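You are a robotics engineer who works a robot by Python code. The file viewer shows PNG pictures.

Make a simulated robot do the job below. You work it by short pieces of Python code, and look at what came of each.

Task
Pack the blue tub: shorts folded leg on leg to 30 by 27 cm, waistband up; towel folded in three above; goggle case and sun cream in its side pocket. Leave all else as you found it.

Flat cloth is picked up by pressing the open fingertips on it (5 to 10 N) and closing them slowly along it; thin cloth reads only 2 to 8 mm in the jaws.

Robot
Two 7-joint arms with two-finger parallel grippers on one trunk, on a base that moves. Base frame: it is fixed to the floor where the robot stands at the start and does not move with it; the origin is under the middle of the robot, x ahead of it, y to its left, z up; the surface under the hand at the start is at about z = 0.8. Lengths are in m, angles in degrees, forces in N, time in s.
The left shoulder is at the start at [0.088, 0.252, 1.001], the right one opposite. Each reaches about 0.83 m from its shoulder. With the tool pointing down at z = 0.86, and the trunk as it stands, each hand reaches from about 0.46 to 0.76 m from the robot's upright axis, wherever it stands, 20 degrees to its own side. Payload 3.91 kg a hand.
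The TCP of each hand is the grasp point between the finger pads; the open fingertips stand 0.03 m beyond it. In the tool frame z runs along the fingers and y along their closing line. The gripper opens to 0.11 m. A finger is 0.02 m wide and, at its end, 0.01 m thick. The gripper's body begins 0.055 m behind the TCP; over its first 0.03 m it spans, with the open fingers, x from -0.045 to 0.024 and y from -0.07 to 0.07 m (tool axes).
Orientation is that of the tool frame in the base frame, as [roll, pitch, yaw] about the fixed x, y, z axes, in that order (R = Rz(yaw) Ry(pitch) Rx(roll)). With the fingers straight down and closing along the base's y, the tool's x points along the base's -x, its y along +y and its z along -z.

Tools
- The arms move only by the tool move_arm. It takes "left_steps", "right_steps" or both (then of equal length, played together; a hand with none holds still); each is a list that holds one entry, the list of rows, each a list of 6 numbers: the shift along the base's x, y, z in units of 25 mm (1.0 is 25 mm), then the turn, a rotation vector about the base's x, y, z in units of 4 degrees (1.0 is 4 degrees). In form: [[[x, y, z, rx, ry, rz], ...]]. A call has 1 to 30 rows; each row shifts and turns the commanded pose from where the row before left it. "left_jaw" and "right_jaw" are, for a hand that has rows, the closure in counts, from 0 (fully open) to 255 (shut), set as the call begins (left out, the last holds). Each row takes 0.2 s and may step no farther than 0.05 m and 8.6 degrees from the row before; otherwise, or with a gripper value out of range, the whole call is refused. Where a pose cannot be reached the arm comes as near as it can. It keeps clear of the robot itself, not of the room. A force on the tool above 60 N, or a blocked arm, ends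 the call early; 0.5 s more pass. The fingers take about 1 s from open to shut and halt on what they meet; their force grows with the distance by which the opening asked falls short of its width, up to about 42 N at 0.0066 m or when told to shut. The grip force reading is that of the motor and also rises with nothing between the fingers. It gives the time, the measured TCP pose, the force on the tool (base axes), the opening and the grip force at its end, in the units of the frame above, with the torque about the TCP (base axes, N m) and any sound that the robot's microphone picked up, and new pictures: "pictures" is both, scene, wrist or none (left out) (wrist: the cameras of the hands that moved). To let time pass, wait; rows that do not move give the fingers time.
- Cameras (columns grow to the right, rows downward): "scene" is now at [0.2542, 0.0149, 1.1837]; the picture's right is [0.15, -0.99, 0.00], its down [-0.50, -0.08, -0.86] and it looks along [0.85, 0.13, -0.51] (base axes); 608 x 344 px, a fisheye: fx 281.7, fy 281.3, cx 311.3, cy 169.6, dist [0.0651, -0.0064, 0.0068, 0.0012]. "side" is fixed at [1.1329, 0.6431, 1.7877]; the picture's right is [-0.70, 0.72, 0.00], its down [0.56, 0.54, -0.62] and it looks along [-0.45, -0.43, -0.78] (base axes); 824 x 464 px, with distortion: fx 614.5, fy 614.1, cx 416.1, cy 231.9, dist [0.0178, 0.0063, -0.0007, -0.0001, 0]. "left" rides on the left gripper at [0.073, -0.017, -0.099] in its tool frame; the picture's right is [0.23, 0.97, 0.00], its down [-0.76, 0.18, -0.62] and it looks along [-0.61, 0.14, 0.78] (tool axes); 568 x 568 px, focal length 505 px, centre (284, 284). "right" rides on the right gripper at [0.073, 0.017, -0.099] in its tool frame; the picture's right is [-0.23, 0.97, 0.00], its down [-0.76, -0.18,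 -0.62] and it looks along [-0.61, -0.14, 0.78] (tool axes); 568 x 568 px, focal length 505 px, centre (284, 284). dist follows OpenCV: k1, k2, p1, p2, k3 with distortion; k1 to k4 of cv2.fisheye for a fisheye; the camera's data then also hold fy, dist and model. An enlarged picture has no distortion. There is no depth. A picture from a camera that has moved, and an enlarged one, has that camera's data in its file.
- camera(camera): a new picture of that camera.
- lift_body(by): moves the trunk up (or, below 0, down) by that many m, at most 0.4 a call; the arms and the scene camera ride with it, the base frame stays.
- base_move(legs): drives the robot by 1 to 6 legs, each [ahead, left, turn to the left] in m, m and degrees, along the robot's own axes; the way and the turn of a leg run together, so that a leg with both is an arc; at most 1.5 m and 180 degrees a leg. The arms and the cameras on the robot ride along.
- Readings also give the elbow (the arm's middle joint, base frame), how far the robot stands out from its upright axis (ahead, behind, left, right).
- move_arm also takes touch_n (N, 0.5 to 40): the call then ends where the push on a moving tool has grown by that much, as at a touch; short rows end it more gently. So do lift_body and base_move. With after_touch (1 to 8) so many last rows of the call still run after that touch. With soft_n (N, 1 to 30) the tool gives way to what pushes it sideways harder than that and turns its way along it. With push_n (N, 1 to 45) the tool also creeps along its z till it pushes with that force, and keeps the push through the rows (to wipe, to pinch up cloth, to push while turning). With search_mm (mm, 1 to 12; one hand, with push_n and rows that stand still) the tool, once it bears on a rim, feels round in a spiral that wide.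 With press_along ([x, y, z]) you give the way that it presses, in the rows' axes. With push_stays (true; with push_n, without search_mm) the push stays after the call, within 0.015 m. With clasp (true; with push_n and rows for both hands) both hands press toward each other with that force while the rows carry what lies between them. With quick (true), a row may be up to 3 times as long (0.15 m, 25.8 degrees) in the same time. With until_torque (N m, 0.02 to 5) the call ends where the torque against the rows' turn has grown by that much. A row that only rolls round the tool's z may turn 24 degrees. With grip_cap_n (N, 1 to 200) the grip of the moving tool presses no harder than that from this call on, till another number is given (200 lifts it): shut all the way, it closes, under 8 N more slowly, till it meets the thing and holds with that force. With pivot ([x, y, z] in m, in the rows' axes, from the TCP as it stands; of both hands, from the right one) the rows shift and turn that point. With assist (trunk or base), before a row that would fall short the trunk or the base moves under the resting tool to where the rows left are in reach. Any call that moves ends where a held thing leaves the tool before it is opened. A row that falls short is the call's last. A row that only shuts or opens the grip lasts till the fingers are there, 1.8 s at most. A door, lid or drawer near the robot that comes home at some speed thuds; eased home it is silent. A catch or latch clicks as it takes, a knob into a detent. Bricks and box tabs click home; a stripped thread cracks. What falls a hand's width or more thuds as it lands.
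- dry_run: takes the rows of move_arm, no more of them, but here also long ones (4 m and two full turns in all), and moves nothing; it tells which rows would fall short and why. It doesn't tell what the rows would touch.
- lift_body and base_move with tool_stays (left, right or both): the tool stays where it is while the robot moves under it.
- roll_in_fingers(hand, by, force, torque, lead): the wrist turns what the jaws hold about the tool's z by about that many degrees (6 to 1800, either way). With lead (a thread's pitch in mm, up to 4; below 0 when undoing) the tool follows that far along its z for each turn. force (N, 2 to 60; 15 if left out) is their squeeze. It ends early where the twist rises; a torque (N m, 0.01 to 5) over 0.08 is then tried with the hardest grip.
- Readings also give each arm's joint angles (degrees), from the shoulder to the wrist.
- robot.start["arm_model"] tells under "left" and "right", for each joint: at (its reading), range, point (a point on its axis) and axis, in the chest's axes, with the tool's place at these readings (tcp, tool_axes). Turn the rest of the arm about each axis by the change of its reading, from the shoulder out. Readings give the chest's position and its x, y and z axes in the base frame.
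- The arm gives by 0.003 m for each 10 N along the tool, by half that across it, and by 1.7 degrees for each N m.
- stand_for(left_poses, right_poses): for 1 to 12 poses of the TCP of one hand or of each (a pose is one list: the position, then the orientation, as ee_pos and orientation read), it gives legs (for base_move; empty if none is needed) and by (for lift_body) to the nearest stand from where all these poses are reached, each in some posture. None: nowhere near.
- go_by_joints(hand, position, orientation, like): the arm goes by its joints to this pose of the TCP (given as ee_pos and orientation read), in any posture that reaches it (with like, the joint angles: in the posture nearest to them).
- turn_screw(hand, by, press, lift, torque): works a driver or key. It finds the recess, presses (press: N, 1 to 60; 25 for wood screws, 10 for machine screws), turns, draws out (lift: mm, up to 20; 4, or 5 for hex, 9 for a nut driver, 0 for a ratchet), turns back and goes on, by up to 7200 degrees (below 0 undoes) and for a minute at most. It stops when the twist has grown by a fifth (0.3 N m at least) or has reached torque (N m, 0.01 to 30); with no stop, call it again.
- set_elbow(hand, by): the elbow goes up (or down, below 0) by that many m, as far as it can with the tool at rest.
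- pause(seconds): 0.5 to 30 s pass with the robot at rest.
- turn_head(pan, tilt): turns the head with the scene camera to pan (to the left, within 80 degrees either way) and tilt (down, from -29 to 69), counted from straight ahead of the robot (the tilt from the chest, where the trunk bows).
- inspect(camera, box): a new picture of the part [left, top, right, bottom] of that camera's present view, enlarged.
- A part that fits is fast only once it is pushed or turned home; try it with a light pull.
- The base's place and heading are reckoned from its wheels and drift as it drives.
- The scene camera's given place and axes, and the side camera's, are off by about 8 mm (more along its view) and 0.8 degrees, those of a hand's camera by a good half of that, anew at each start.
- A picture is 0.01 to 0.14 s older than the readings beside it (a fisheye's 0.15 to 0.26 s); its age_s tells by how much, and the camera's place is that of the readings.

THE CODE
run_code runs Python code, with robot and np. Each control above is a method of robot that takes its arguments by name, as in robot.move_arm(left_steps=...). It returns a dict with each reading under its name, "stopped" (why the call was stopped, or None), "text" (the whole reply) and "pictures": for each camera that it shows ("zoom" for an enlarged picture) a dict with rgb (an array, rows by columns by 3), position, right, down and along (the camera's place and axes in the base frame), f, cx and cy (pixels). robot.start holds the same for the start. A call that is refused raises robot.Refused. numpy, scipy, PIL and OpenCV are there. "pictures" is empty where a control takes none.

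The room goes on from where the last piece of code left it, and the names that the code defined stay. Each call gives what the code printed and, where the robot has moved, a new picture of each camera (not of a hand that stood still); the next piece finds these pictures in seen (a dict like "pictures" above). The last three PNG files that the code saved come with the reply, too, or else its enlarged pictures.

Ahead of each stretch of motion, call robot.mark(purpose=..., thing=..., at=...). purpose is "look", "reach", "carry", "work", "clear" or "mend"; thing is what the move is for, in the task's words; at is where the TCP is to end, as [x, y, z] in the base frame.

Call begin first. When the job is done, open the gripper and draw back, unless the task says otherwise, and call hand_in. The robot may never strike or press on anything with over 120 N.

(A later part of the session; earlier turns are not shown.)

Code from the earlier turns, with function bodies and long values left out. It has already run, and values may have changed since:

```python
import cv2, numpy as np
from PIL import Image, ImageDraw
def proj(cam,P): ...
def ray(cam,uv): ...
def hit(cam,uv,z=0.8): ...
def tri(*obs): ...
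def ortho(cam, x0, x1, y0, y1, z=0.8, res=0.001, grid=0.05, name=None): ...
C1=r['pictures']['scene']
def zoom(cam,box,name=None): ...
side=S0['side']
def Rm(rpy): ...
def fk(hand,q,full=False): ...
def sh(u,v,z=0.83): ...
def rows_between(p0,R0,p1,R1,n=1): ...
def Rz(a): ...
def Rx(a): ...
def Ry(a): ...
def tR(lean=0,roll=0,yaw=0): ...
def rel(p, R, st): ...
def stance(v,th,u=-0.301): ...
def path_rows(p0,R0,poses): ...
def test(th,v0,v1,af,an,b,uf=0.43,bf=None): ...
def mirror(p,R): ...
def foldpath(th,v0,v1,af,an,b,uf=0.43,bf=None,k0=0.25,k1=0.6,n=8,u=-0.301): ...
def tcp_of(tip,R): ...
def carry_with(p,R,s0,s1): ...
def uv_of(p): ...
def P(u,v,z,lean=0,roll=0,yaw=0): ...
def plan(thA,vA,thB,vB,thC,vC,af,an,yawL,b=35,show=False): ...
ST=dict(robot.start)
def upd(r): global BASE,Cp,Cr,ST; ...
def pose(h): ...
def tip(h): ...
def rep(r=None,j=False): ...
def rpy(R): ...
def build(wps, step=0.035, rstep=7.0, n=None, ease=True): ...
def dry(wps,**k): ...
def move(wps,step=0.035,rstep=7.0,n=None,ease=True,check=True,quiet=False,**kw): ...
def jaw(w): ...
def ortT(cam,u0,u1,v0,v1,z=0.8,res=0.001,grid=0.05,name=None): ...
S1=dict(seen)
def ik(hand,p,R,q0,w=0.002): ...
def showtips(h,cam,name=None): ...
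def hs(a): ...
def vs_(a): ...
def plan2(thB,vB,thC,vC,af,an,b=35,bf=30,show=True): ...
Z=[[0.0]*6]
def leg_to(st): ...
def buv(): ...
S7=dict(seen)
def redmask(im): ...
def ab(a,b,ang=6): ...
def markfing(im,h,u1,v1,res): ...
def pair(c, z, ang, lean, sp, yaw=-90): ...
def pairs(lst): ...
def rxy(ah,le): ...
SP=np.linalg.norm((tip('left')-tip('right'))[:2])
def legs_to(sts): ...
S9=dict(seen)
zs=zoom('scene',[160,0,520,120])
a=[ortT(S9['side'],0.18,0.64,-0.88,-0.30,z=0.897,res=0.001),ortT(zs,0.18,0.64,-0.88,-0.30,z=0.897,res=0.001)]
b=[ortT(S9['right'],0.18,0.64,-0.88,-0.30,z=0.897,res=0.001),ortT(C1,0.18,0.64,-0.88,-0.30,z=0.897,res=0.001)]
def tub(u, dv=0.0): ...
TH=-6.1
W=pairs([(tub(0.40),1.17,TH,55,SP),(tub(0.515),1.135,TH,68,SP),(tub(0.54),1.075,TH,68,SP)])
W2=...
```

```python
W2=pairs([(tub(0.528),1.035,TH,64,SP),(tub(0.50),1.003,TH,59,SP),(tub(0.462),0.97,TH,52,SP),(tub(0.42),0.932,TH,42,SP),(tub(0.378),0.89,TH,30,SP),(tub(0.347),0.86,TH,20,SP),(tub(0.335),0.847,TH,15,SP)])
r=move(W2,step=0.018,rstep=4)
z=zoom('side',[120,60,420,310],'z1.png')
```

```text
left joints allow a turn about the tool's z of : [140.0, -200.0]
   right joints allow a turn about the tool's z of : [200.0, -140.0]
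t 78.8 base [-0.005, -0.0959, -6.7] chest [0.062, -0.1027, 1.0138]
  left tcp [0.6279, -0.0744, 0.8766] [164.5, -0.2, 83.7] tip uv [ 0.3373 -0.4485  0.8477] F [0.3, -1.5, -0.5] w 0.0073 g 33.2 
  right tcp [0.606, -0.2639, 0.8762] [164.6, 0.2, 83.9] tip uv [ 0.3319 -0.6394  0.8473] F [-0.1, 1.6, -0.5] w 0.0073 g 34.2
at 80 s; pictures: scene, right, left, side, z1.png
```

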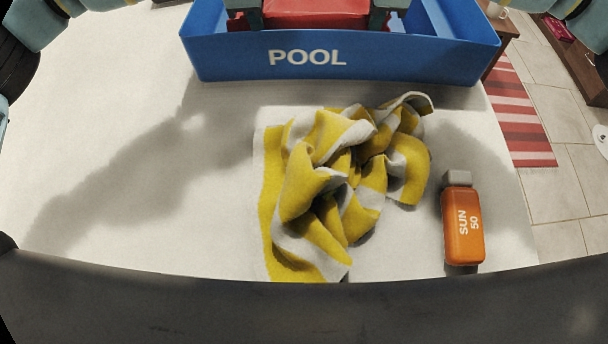

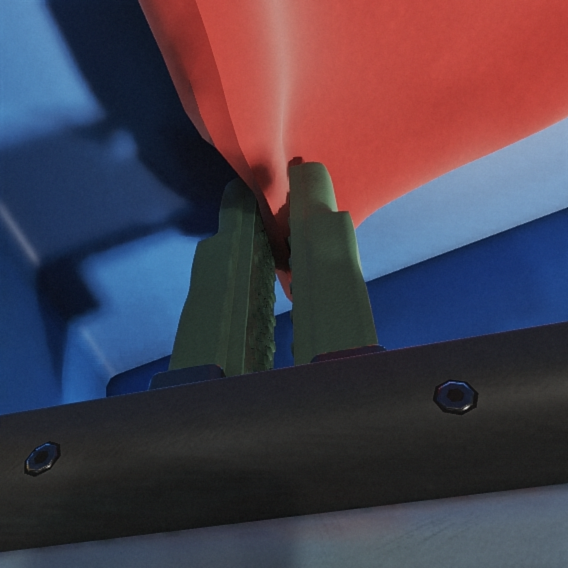

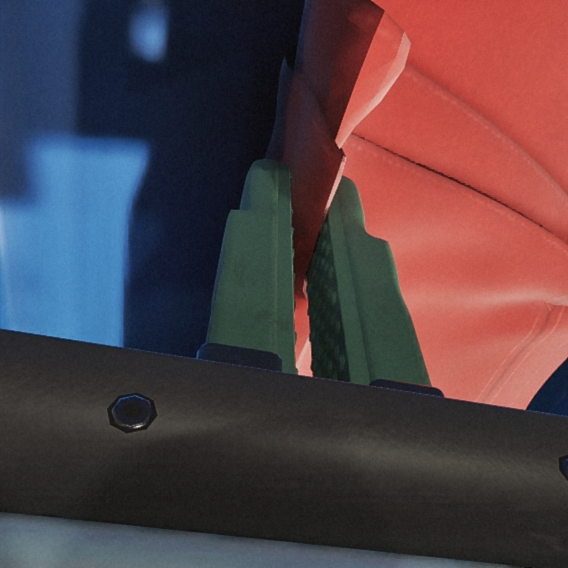

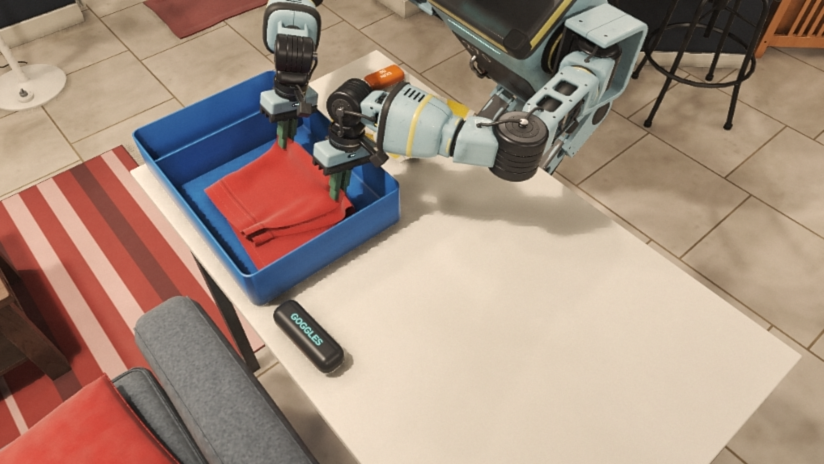

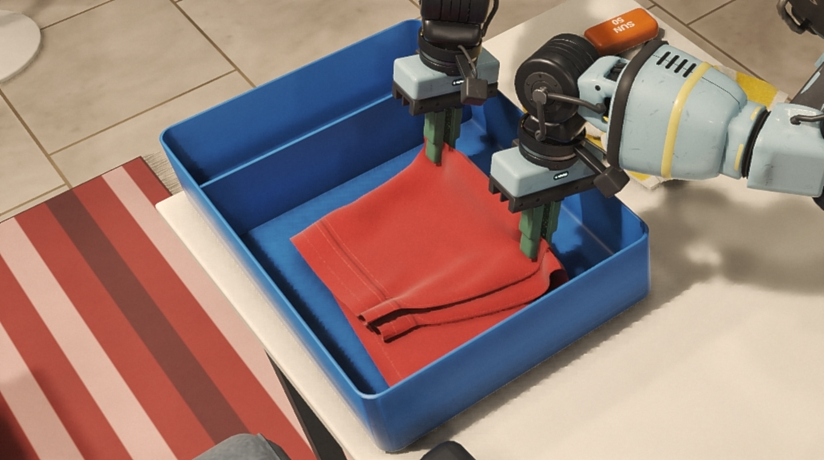

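```python
S10=dict(seen)
a=[ortT(z,0.2,0.64,-0.78,-0.30,z=0.812,res=0.0008),ortT(S10['left'],0.2,0.64,-0.78,-0.30,z=0.812,res=0.0008)]
Image.fromarray(hs(a)).save('o1.png')
```

```text
at 80 s; pictures: o1.png
```

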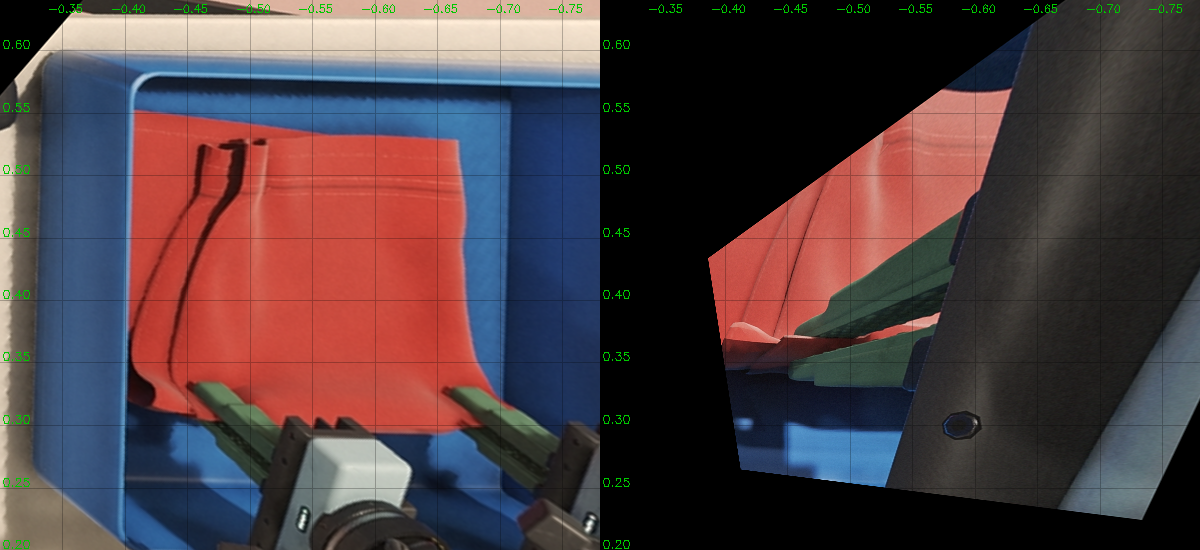

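```python
r=move(pairs([(tub(0.327),0.836,TH,9,SP)]),step=0.008,quiet=True)
robot.mark(purpose='clear',thing='shorts',at=list(pair(tub(0.27),0.95,TH,0,SP)[1][0]))
r=upd(robot.move_arm(left_steps=[Z*1],right_steps=[Z*1],left_jaw=jaw(0.04),right_jaw=jaw(0.04)))
r=move(pairs([(tub(0.303),0.845,TH,3,SP),(tub(0.292),0.885,TH,0,SP),(tub(0.28),0.95,TH,0,SP)]),step=0.018)
z=zoom('side',[120,60,420,310],'z1.png')
```

```text
left joints allow a turn about the tool's z of : [140.0, -220.0]
   right joints allow a turn about the tool's z of : [210.0, -140.0]
t 85.8 base [-0.005, -0.0959, -6.7] chest [0.062, -0.1028, 1.0137]
  left tcp [0.5812, -0.0696, 0.9797] [180.0, -0.2, 83.9] tip uv [ 0.2823 -0.4476  0.9497] F [-0.2, -0.1, -0.3] w 0.0403 g 0.1 
  right tcp [0.5598, -0.2588, 0.9801] [179.8, -0.1, 83.9] tip uv [ 0.2776 -0.638   0.9501] F [0.2, -0.1, 0.0] w 0.0403 g 0.0
at 86 s; pictures: scene, right, left, side, z1.png
```

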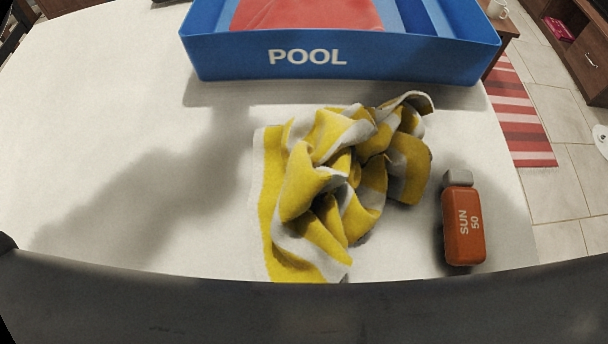

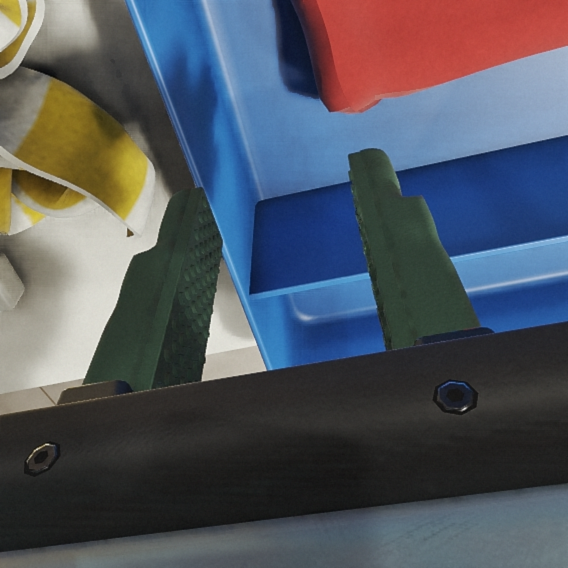

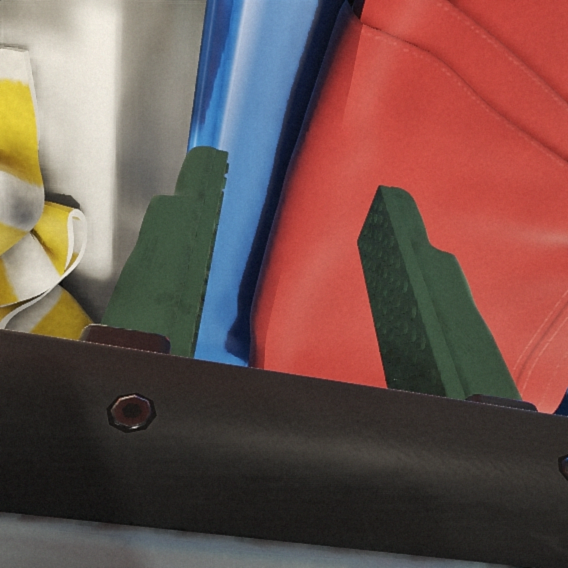

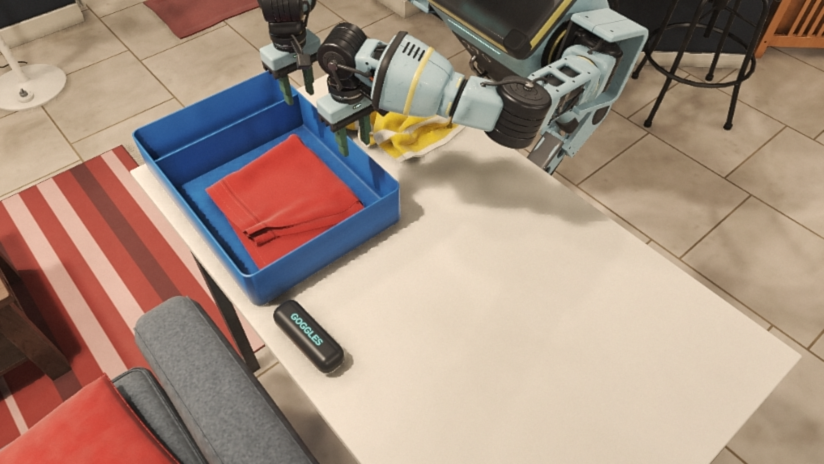

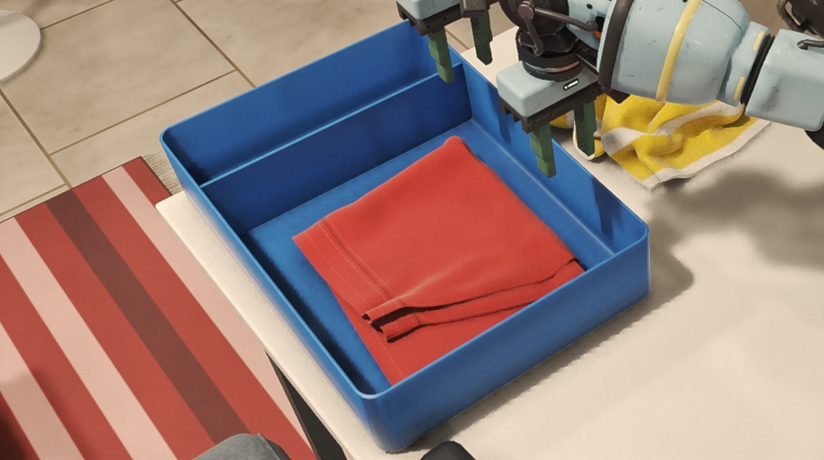

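```python
S11=dict(seen)
zz=zoom('side',[195,125,375,280],'z1.png')
a=[ortT(zz,0.2,0.64,-0.78,-0.30,z=0.815,res=0.0008),ortT(S11['left'],0.2,0.64,-0.78,-0.30,z=0.815,res=0.0008)]
Image.fromarray(hs(a)).save('o1.png')
Zt3=zoom('scene',[240,80,445,290],'z2.png')
```

```text
at 86 s; pictures: z1.png, o1.png, z2.png
```

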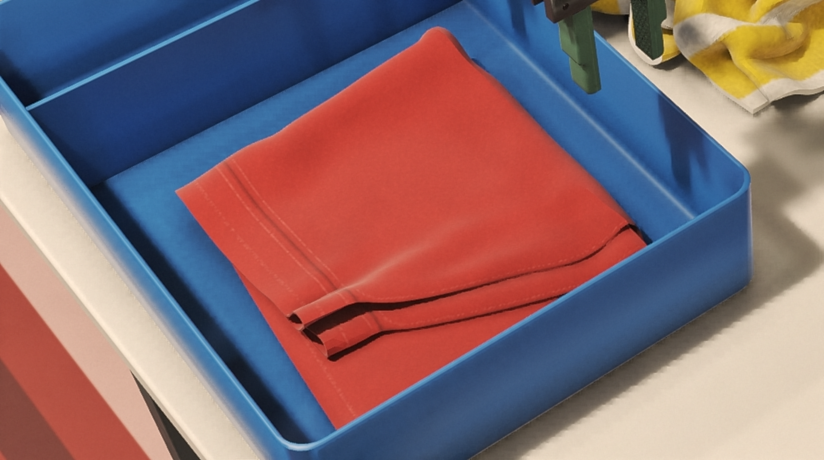

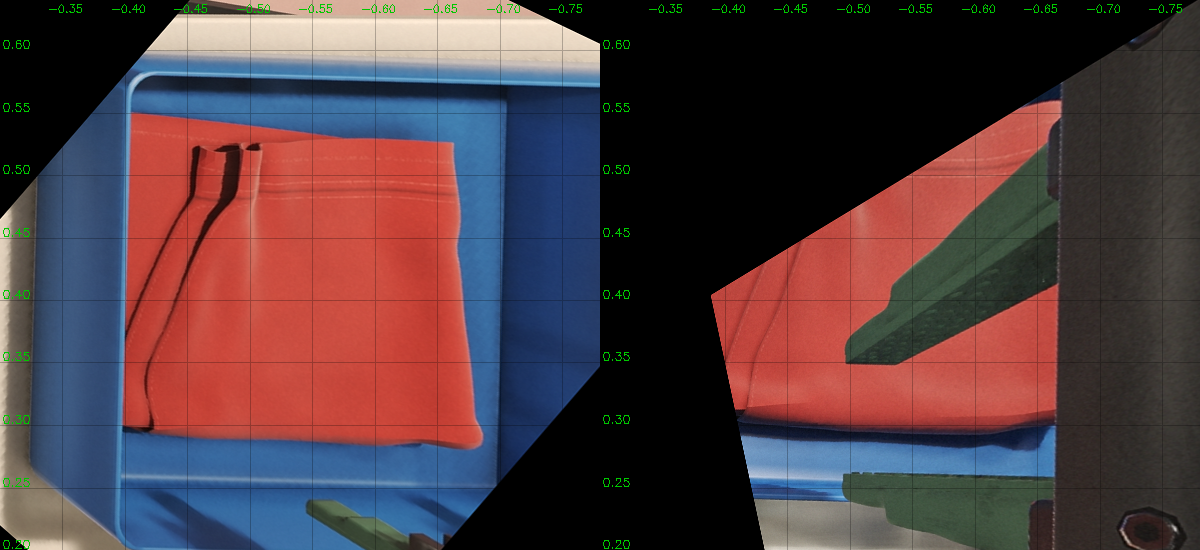

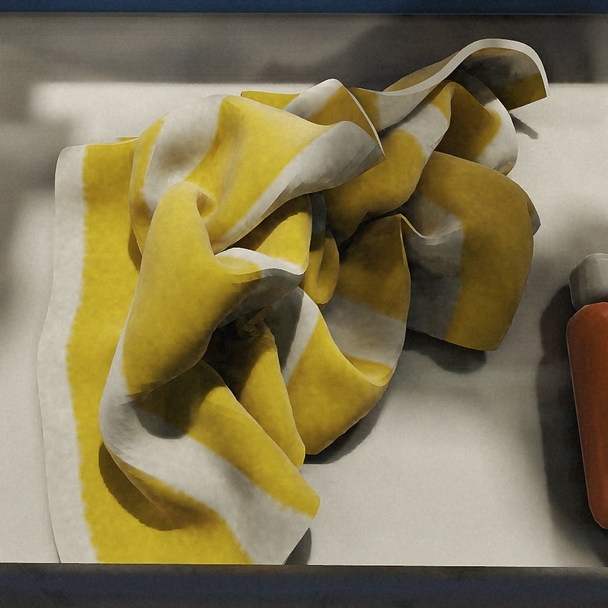

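```python
Z0=dict(position=side['position'],right=side['right'],down=side['down'],along=side['along'],f=2022.6,cx=464.8,cy=630.5)
for z_ in (0.80,0.805,0.81):
    print(z_,'A side',uv_of(hit(Z0,(413,404),z_)).round(3),'A head',uv_of(hit(Zt3,(60,147),z_)).round(3),'A left',uv_of(hit(S11['left'],(29,47),z_)).round(3),'B side',uv_of(hit(Z0,(657,235),z_)).round(3))
zs=zoom('side',[320,70,490,170])
a=[ortT(Zt3,-0.15,0.22,-0.80,-0.40,z=0.805,res=0.0007),ortT(S1['side'],-0.15,0.22,-0.80,-0.40,z=0.805,res=0.0007)]
b=[ortT(S11['left'],-0.15,0.22,-0.80,-0.40,z=0.805,res=0.0007),ortT(S7['side'],-0.15,0.22,-0.80,-0.40,z=0.805,res=0.0007)]
Image.fromarray(vs_([hs(a),hs(b)])).save('o1.png')
for G in [(-0.17,-40,-0.42),(-0.2,-35,-0.42),(-0.15,-45,-0.40),(-0.25,-30,-0.44)]:
    C=stance(*G)
    L=[rel(*P(0.125,-0.48,0.93,0,0,-180),C),rel(*P(0.125,-0.48,0.80,0,0,-180),C)]
    Rr=[rel(*P(-0.06,-0.49,0.93,0,0,-180),C),rel(*P(-0.06,-0.49,0.80,0,0,-180),C)]
    print(G,robot.dry_run(left_steps=[path_rows(*pose('left'),L)],right_steps=[path_rows(*pose('right'),Rr)])['text'])
```

```text
0.8 A side [ 0.149 -0.461  0.8  ] A head [ 0.151 -0.457  0.8  ] A left [ 0.153 -0.466  0.8  ] B side [-0.101 -0.478  0.8  ]
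0.805 A side [ 0.152 -0.457  0.805] A head [ 0.148 -0.458  0.805] A left [ 0.155 -0.464  0.805] B side [-0.096 -0.474  0.805]
0.81 A side [ 0.156 -0.453  0.81 ] A head [ 0.144 -0.459  0.81 ] A left [ 0.157 -0.463  0.81 ] B side [-0.092 -0.47   0.81 ]
(-0.17, -40, -0.42) every row is in reach
(-0.2, -35, -0.42) every row is in reach
(-0.15, -45, -0.4) every row is in reach
(-0.25, -30, -0.44) every row is in reach
at 86 s; pictures: scene, side, o1.png
```

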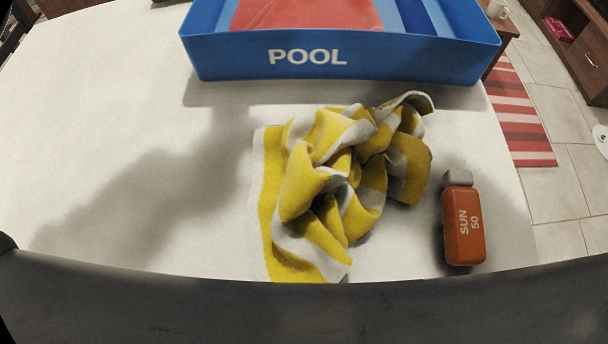

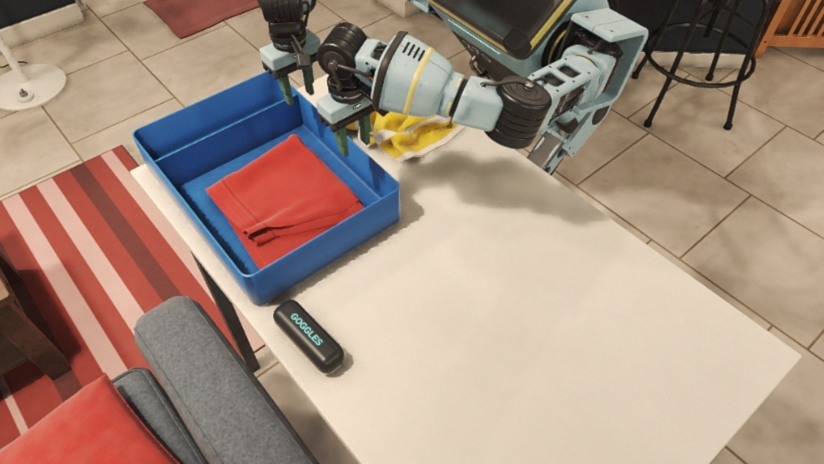

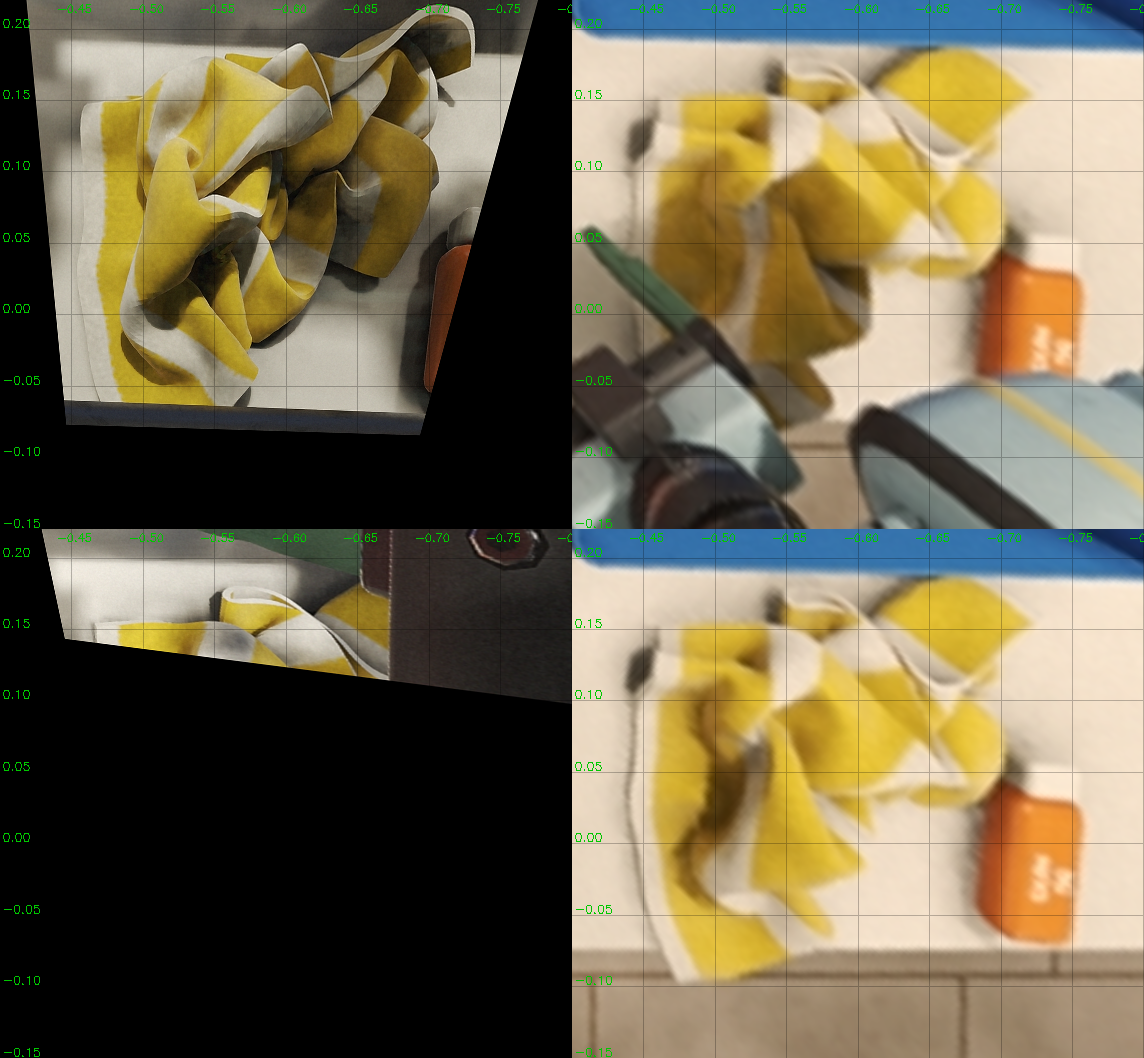

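```python
print([hit(side,p,0).round(2) for p in [(648,125),(523,115),(728,128)]])
robot.mark(purpose='reach',thing='towel corners',at=list(P(-0.066,-0.49,0.80,0,0,-180)[0]))
r=upd(robot.base_move(legs=legs_to([stance(-0.17,-38,-0.42)]))); rep(r); print(buv())
```

```text
[array([-1.01, -0.05,  0.  ]), array([-0.69, -0.47,  0.  ]), array([-1.23,  0.21,  0.  ])]
t 89.1 base [-0.0982, 0.2742, -43.7] chest [-0.0456, 0.2229, 1.0137]
  left tcp [0.3895, -0.0617, 0.9797] [180.0, -0.3, 47.0] tip uv [ 0.0907 -0.4564  0.9497] F [0.1, 0.0, -0.2] w 0.0403 g 0.1 
  right tcp [0.2587, -0.2012, 0.9795] [179.8, -0.1, 47.0] tip uv [-0.0274 -0.6069  0.9495] F [0.2, -0.2, 0.2] w 0.0403 g 0.1 
(array([-0.424, -0.164]), np.float64(-38.7))
at 89 s; pictures: scene, right, left, side
```

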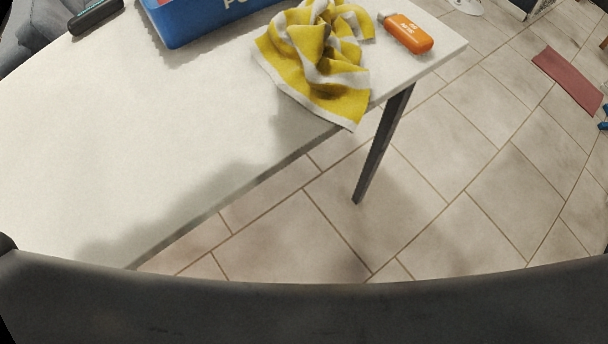

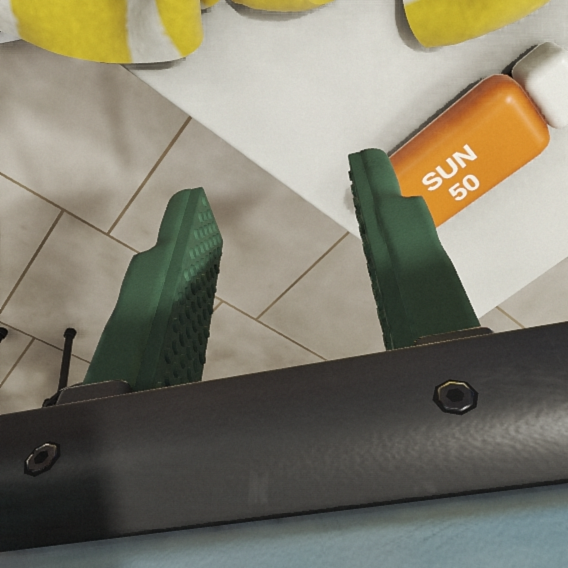

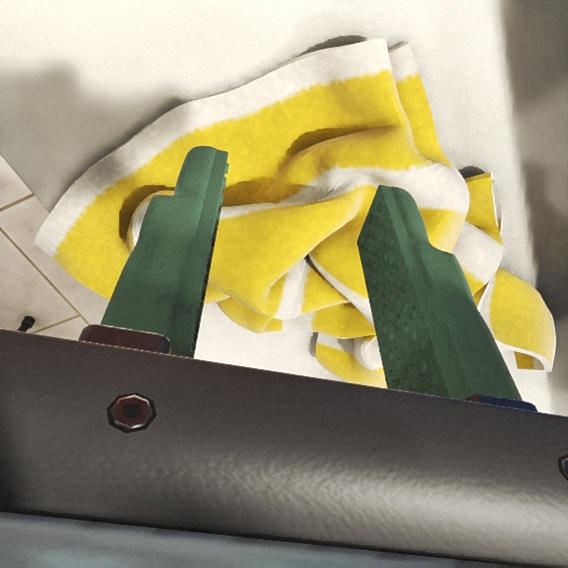

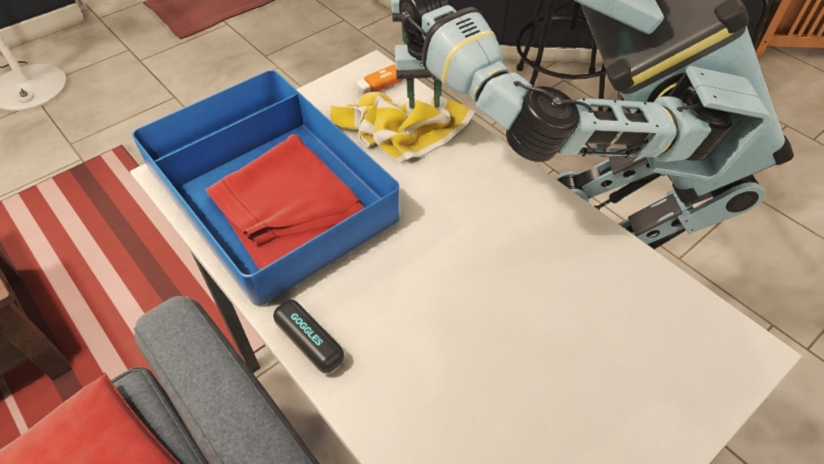

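```python
S12=dict(seen)
za=zoom('left',[290,0,480,190],'z1.png')
zb=zoom('scene',[240,0,390,140],'z2.png')
zc=zoom('side',[375,120,455,170],'z3.png')
```

```text
at 89 s; pictures: z1.png, z2.png, z3.png
```

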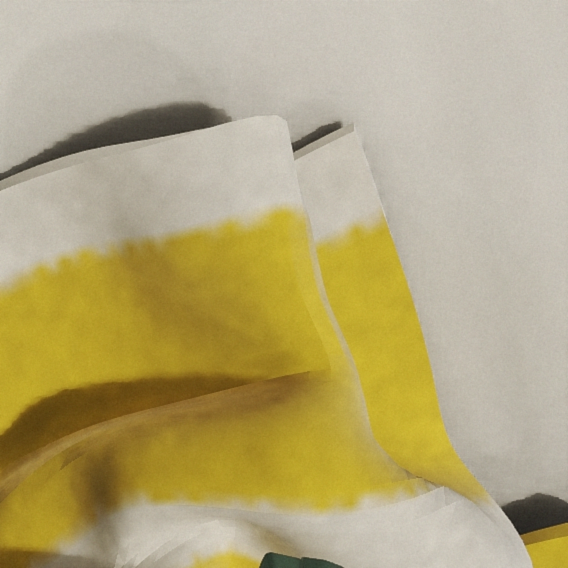

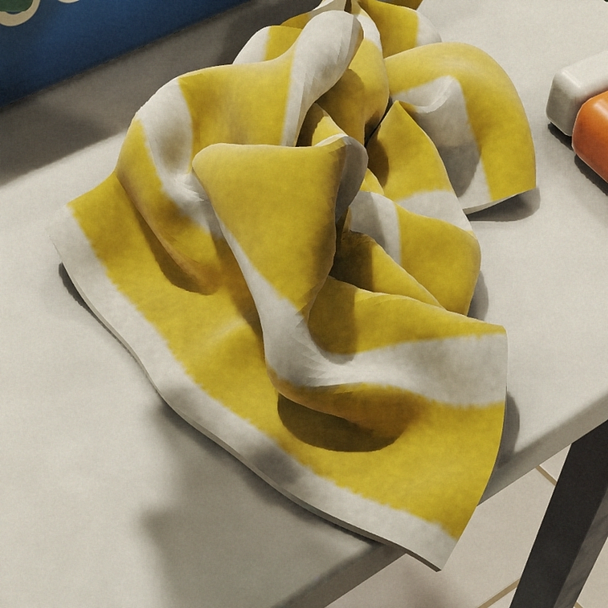

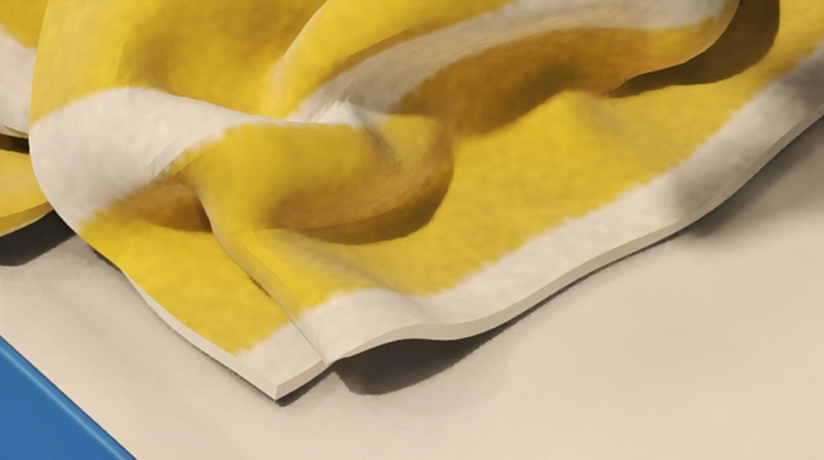

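```python
for z_ in (0.804,0.81):
    print('A',uv_of(hit(za,(355,124),z_)).round(3),'wave',uv_of(hit(za,(288,120),z_)).round(3),'B left',uv_of(hit(S12['left'],(35,243),z_)).round(3),'B head',uv_of(hit(zb,(441,570),z_)).round(3))
p,res=tri((S12['left'],(35,243)),(zb,(441,570)));print('B',uv_of(p),res)
ortT(S12['left'],-0.15,0.22,-0.65,-0.40,z=0.805,res=0.0006,grid=0.02,name='o1.png')
W={'left':[P(0.115,-0.47,0.925,0,0,-160),P(0.135,-0.48,0.875,0,0,-180)],'right':[P(-0.055,-0.52,0.93,0,0,-160),P(-0.066,-0.492,0.875,0,0,-180)]}
print(dry(W))
r=move(W,step=0.02,left_jaw=jaw(0.04),right_jaw=jaw(0.04))
```

```text
A [ 0.154 -0.472  0.804] wave [ 0.144 -0.466  0.804] B left [-0.102 -0.487  0.804] B head [-0.116 -0.488  0.804]
A [ 0.153 -0.47   0.81 ] wave [ 0.143 -0.465  0.81 ] B left [-0.097 -0.485  0.81 ] B head [-0.119 -0.485  0.81 ]
B [-0.11178221 -0.4927174   0.7926    ] [0.0017 0.0017]
every row is in reach
   left joints allow a turn about the tool's z of : [80.0, -260.0]
   right joints allow a turn about the tool's z of : [140.0, -210.0]
t 91.4 base [-0.0983, 0.2746, -43.7] chest [-0.0456, 0.2236, 1.0132]
  left tcp [0.4309, -0.089, 0.9048] [-179.9, -0.2, -5.0] tip uv [ 0.1344 -0.4801  0.8748] F [0.1, -0.2, -0.3] w 0.0403 g 0.0 
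  right tcp [0.2299, -0.0825, 0.9055] [179.8, 0.0, -5.0] tip uv [-0.0665 -0.4913  0.8755] F [0.3, -0.1, 0.3] w 0.0403 g 0.2
at 91 s; pictures: scene, right, left, side, o1.png
```

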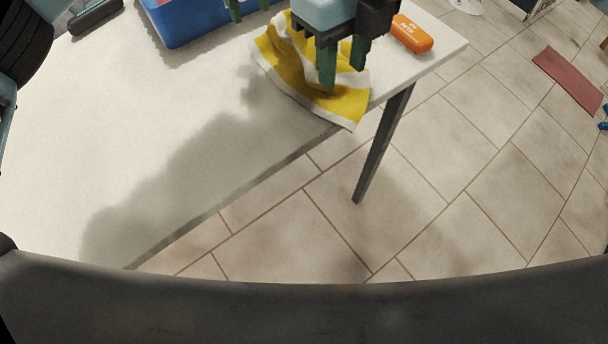

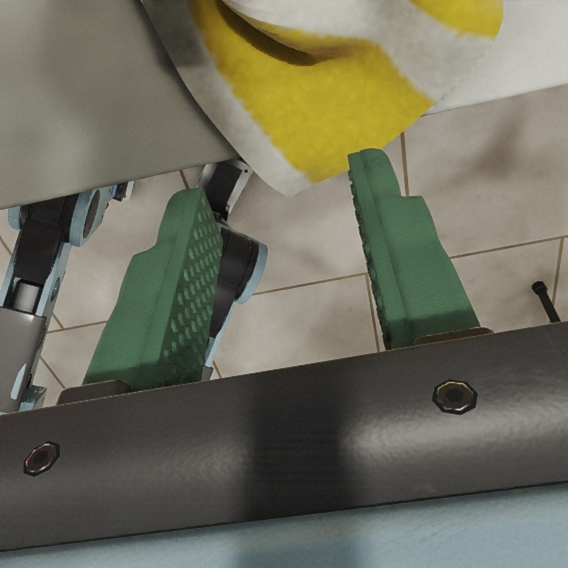

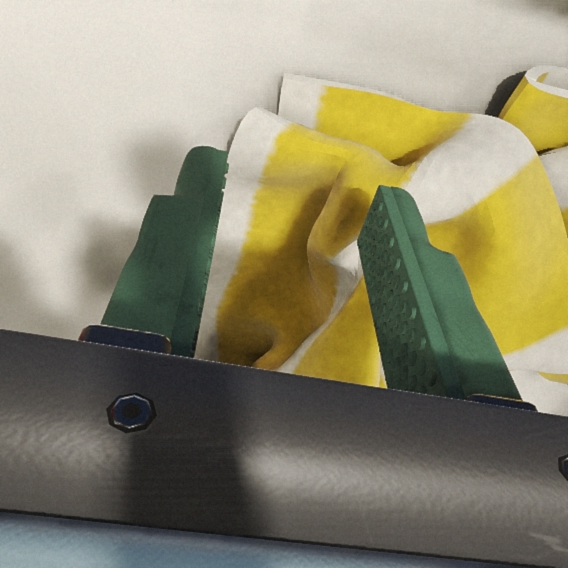

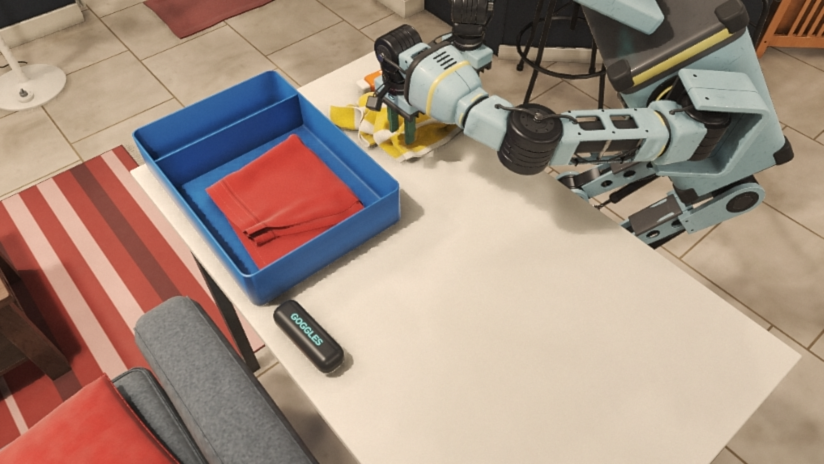

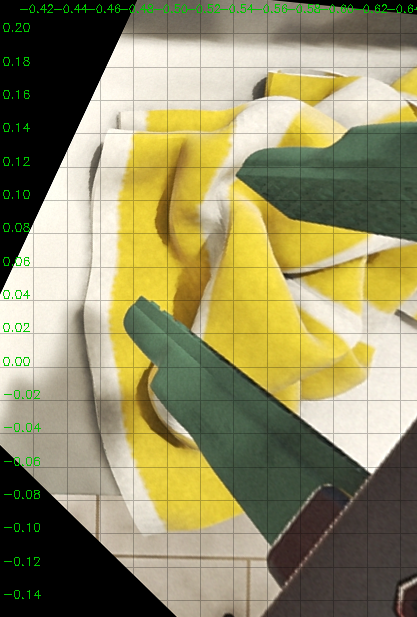

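```python
S13=dict(seen)
a=[markfing(ortT(S13['left'],0.06,0.20,-0.58,-0.42,z=0.804,res=0.0003,grid=0.02),'left',0.20,-0.42,0.0003),markfing(ortT(S13['right'],-0.13,0.01,-0.58,-0.42,z=0.802,res=0.0003,grid=0.02),'right',0.01,-0.42,0.0003)]
Image.fromarray(hs(a)).save('o1.png')
p,res=tri((S13['left'],(283,74)),(za,(355,124)));print('A',uv_of(p),res)
p,res=tri((S13['left'],(252,109)),(za,(280,118)));print('wave',uv_of(p),res)
zl=zoom('left',[200,40,420,260],'z1.png')
```

```text
A [ 0.15310839 -0.47416005  0.8016    ] [0.0018 0.0018]
wave [ 0.14105331 -0.46487539  0.8124    ] [0.0018 0.0018]
at 91 s; pictures: o1.png, z1.png
```

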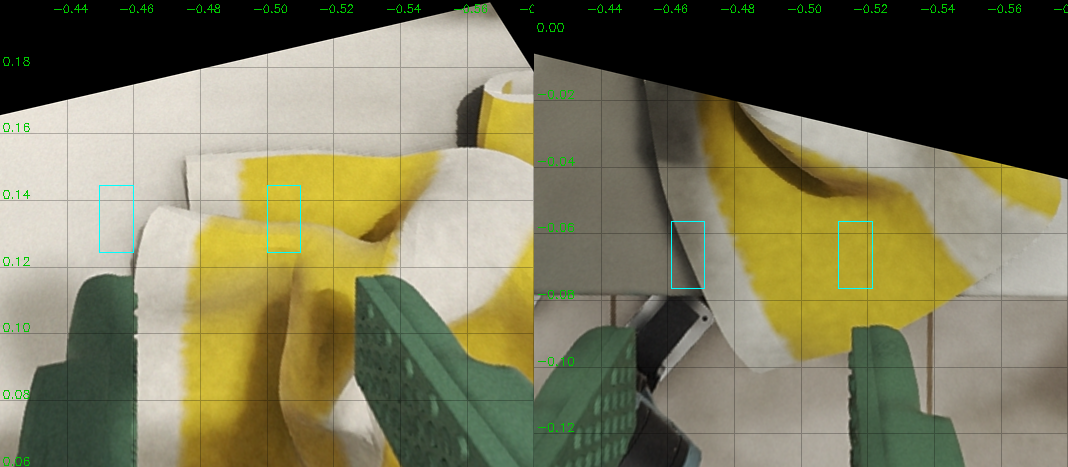

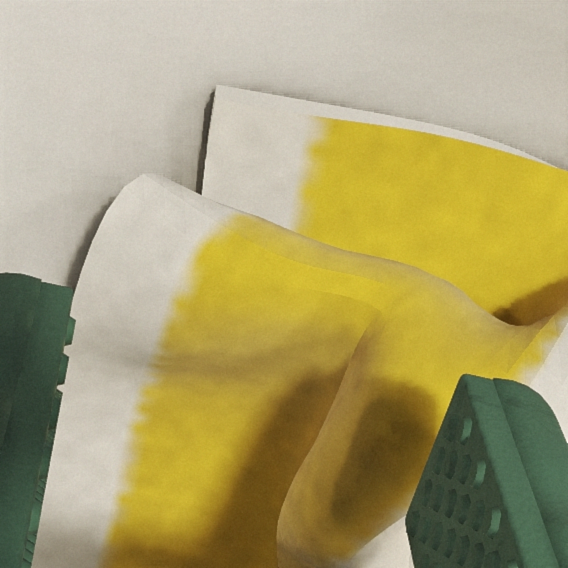

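```python
robot.mark(purpose='reach',thing='towel corners',at=list(P(0.149,-0.499,0.802,0,0,-180)[0]))
r=move({'left':[P(0.149,-0.497,0.845,0,0,-180),P(0.149,-0.499,0.814,0,0,-180)],'right':[P(-0.066,-0.49,0.845,0,0,-180),P(-0.066,-0.49,0.814,0,0,-180)]},step=0.018,quiet=True)
r=upd(robot.move_arm(left_steps=[Z*8],right_steps=[Z*8],push_n=7)); rep(r)
```

```text
left_mean force : [0.49, -0.08, 3.85]
   right_mean force : [-0.16, -0.59, 3.8]
   left joints allow a turn about the tool's z of : [70.0, -270.0]
   right joints allow a turn about the tool's z of : [130.0, -210.0]
t 95.0 base [-0.0983, 0.2746, -43.7] chest [-0.0462, 0.2245, 1.0147]
  left tcp [0.4444, -0.1085, 0.836] [179.4, 0.0, -5.0] tip uv [ 0.1494 -0.4987  0.806 ] F [1.1, -0.3, 6.0] w 0.0403 g 0.0 
  right tcp [0.231, -0.0816, 0.8337] [179.8, -0.2, -4.9] tip uv [-0.0654 -0.4903  0.8037] F [-0.9, -1.2, 9.5] w 0.0403 g 0.1
at 95 s; pictures: scene, right, left, side
```

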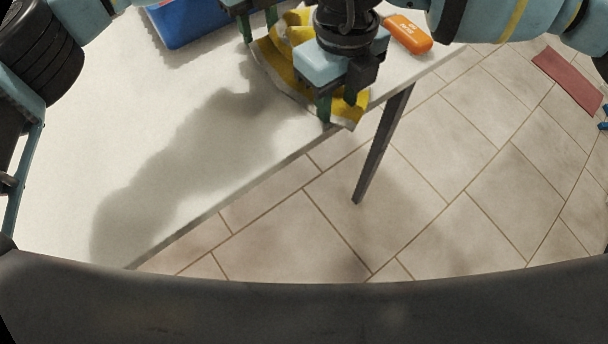

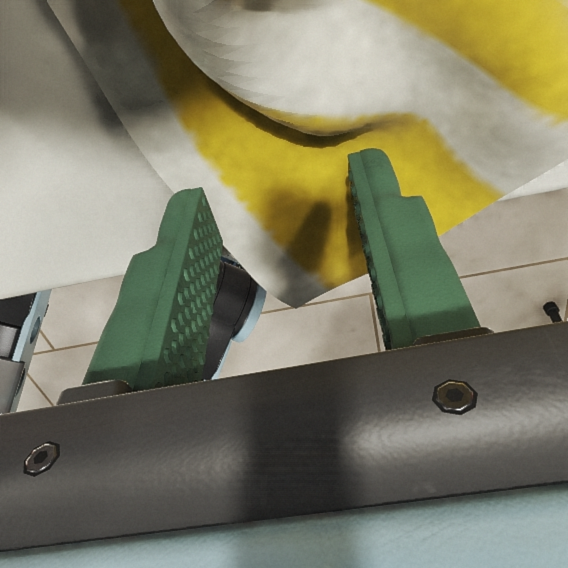

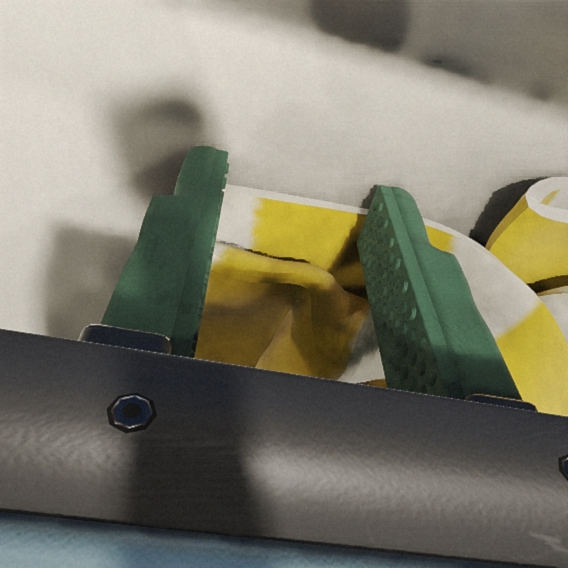

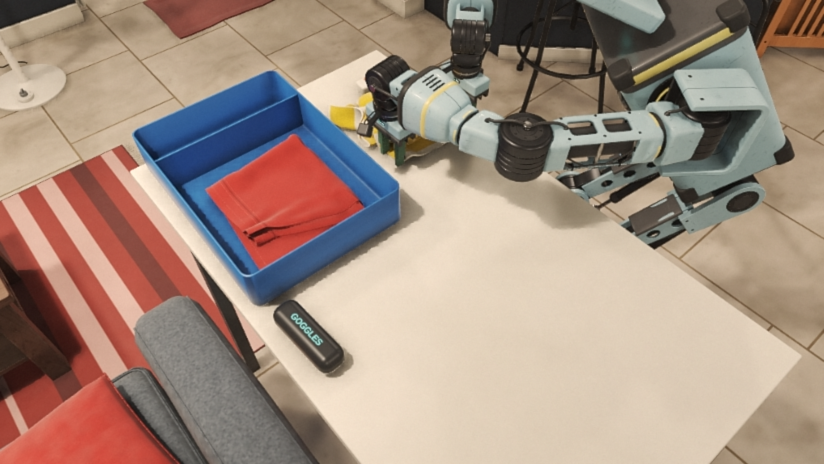

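```python
robot.mark(purpose='work',thing='towel: pinch the corners',at=ST['left_ee_pos'])
r=upd(robot.move_arm(left_steps=[Z*5],right_steps=[Z*5],push_n=7,left_jaw=255,right_jaw=255,grip_cap_n=7.5)); rep(r)
```

```text
left_mean force : [-0.13, -0.72, 7.03]
   right_mean force : [0.14, -0.99, 6.91]
   left joints allow a turn about the tool's z of : [70.0, -270.0]
   right joints allow a turn about the tool's z of : [130.0, -210.0]
t 98.6 base [-0.0982, 0.2746, -43.7] chest [-0.0462, 0.2245, 1.0147]
  left tcp [0.4443, -0.1089, 0.8359] [179.6, 0.5, -4.7] tip uv [ 0.1491 -0.499   0.8059] F [0.5, -0.3, 7.0] w 0.0059 g 5.1 
  right tcp [0.2311, -0.0812, 0.8341] [-179.7, -0.1, -4.9] tip uv [-0.0654 -0.4896  0.8041] F [-0.1, -1.1, 7.3] w 0.0125 g 5.2
at 99 s; pictures: scene, right, left, side
```

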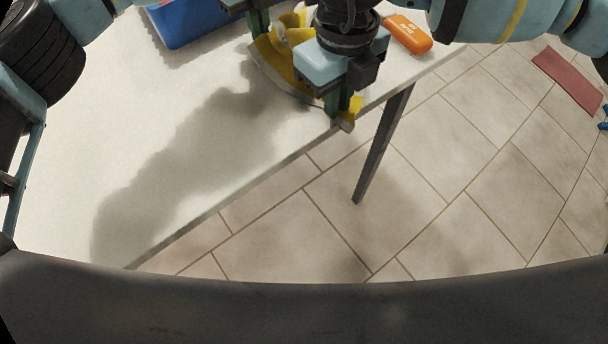

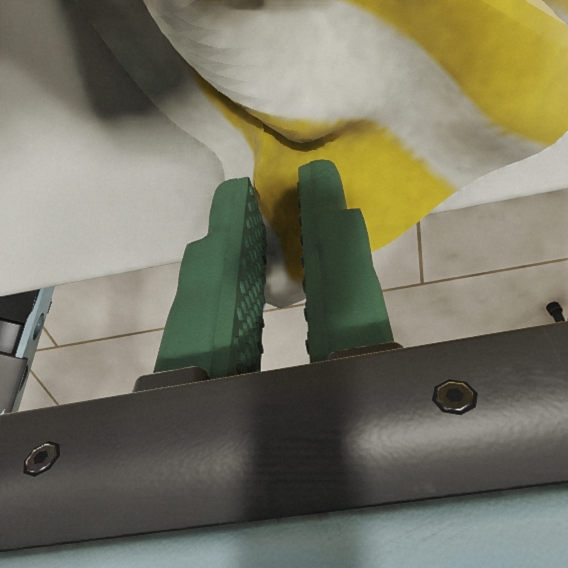

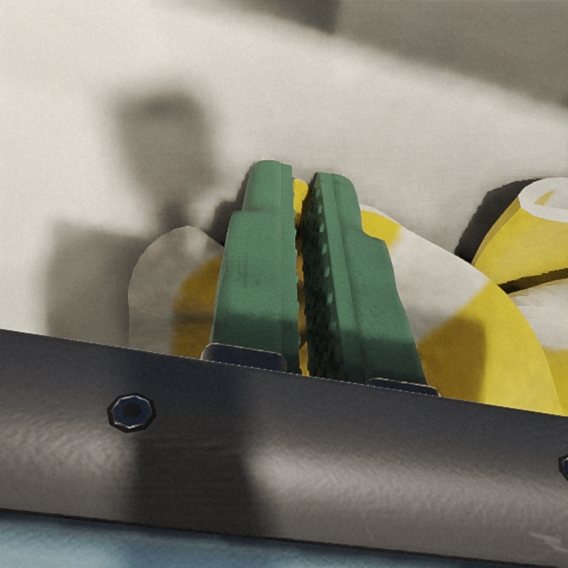

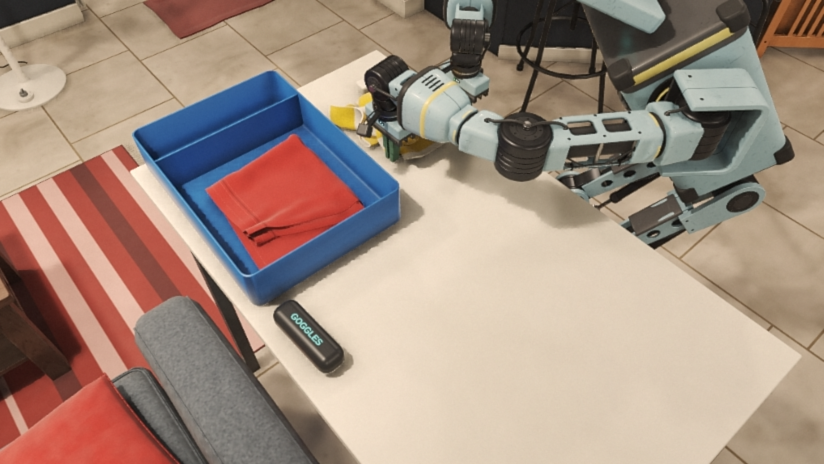

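```python
r=upd(robot.move_arm(left_steps=[Z*1],right_steps=[Z*1],left_jaw=255,right_jaw=255,grip_cap_n=40)); rep(r)
robot.mark(purpose='work',thing='towel: lift to shake out',at=list(P(0.17,-0.40,0.95,0,0,-175)[0]))
r=move({'left':[P(0.152,-0.492,0.84,0,0,-180),P(0.168,-0.45,0.90,0,0,-178),P(0.185,-0.39,0.96,0,0,-174)],
        'right':[P(-0.063,-0.484,0.84,0,0,-180),P(-0.055,-0.455,0.90,0,0,-178),P(-0.043,-0.415,0.96,0,0,-174)]},step=0.02)
```

```text
left_mean force : [0.49, -0.16, 6.74]
   right_mean force : [-0.18, -1.5, 9.58]
   left joints allow a turn about the tool's z of : [70.0, -270.0]
   right joints allow a turn about the tool's z of : [130.0, -210.0]
t 99.7 base [-0.0983, 0.2746, -43.7] chest [-0.0464, 0.2245, 1.0147]
  left tcp [0.4443, -0.1089, 0.8359] [179.6, 0.4, -4.7] tip uv [ 0.1491 -0.499   0.8059] F [0.6, -0.2, 6.6] w 0.0059 g 5.2 
  right tcp [0.2309, -0.0816, 0.8355] [180.0, -0.2, -4.9] tip uv [-0.0655 -0.4902  0.8055] F [-0.9, -1.7, 11.0] w 0.0033 g 41.9 
   left joints allow a turn about the tool's z of : [80.0, -270.0]
   right joints allow a turn about the tool's z of : [140.0, -210.0]
t 102.4 base [-0.0983, 0.2746, -43.7] chest [-0.0455, 0.2234, 1.0136]
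  left tcp [0.4893, -0.0034, 0.9857] [-179.7, -0.2, 0.6] tip uv [ 0.1851 -0.3896  0.9557] F [0.1, -0.6, -0.5] w 0.0033 g 42.1 
  right tcp [0.2595, -0.0088, 0.9856] [-179.7, 0.1, 0.9] tip uv [-0.0435 -0.415   0.9556] F [0.3, -0.1, 0.0] w 0.003 g 42.3
at 103 s; pictures: scene, right, left, side
```

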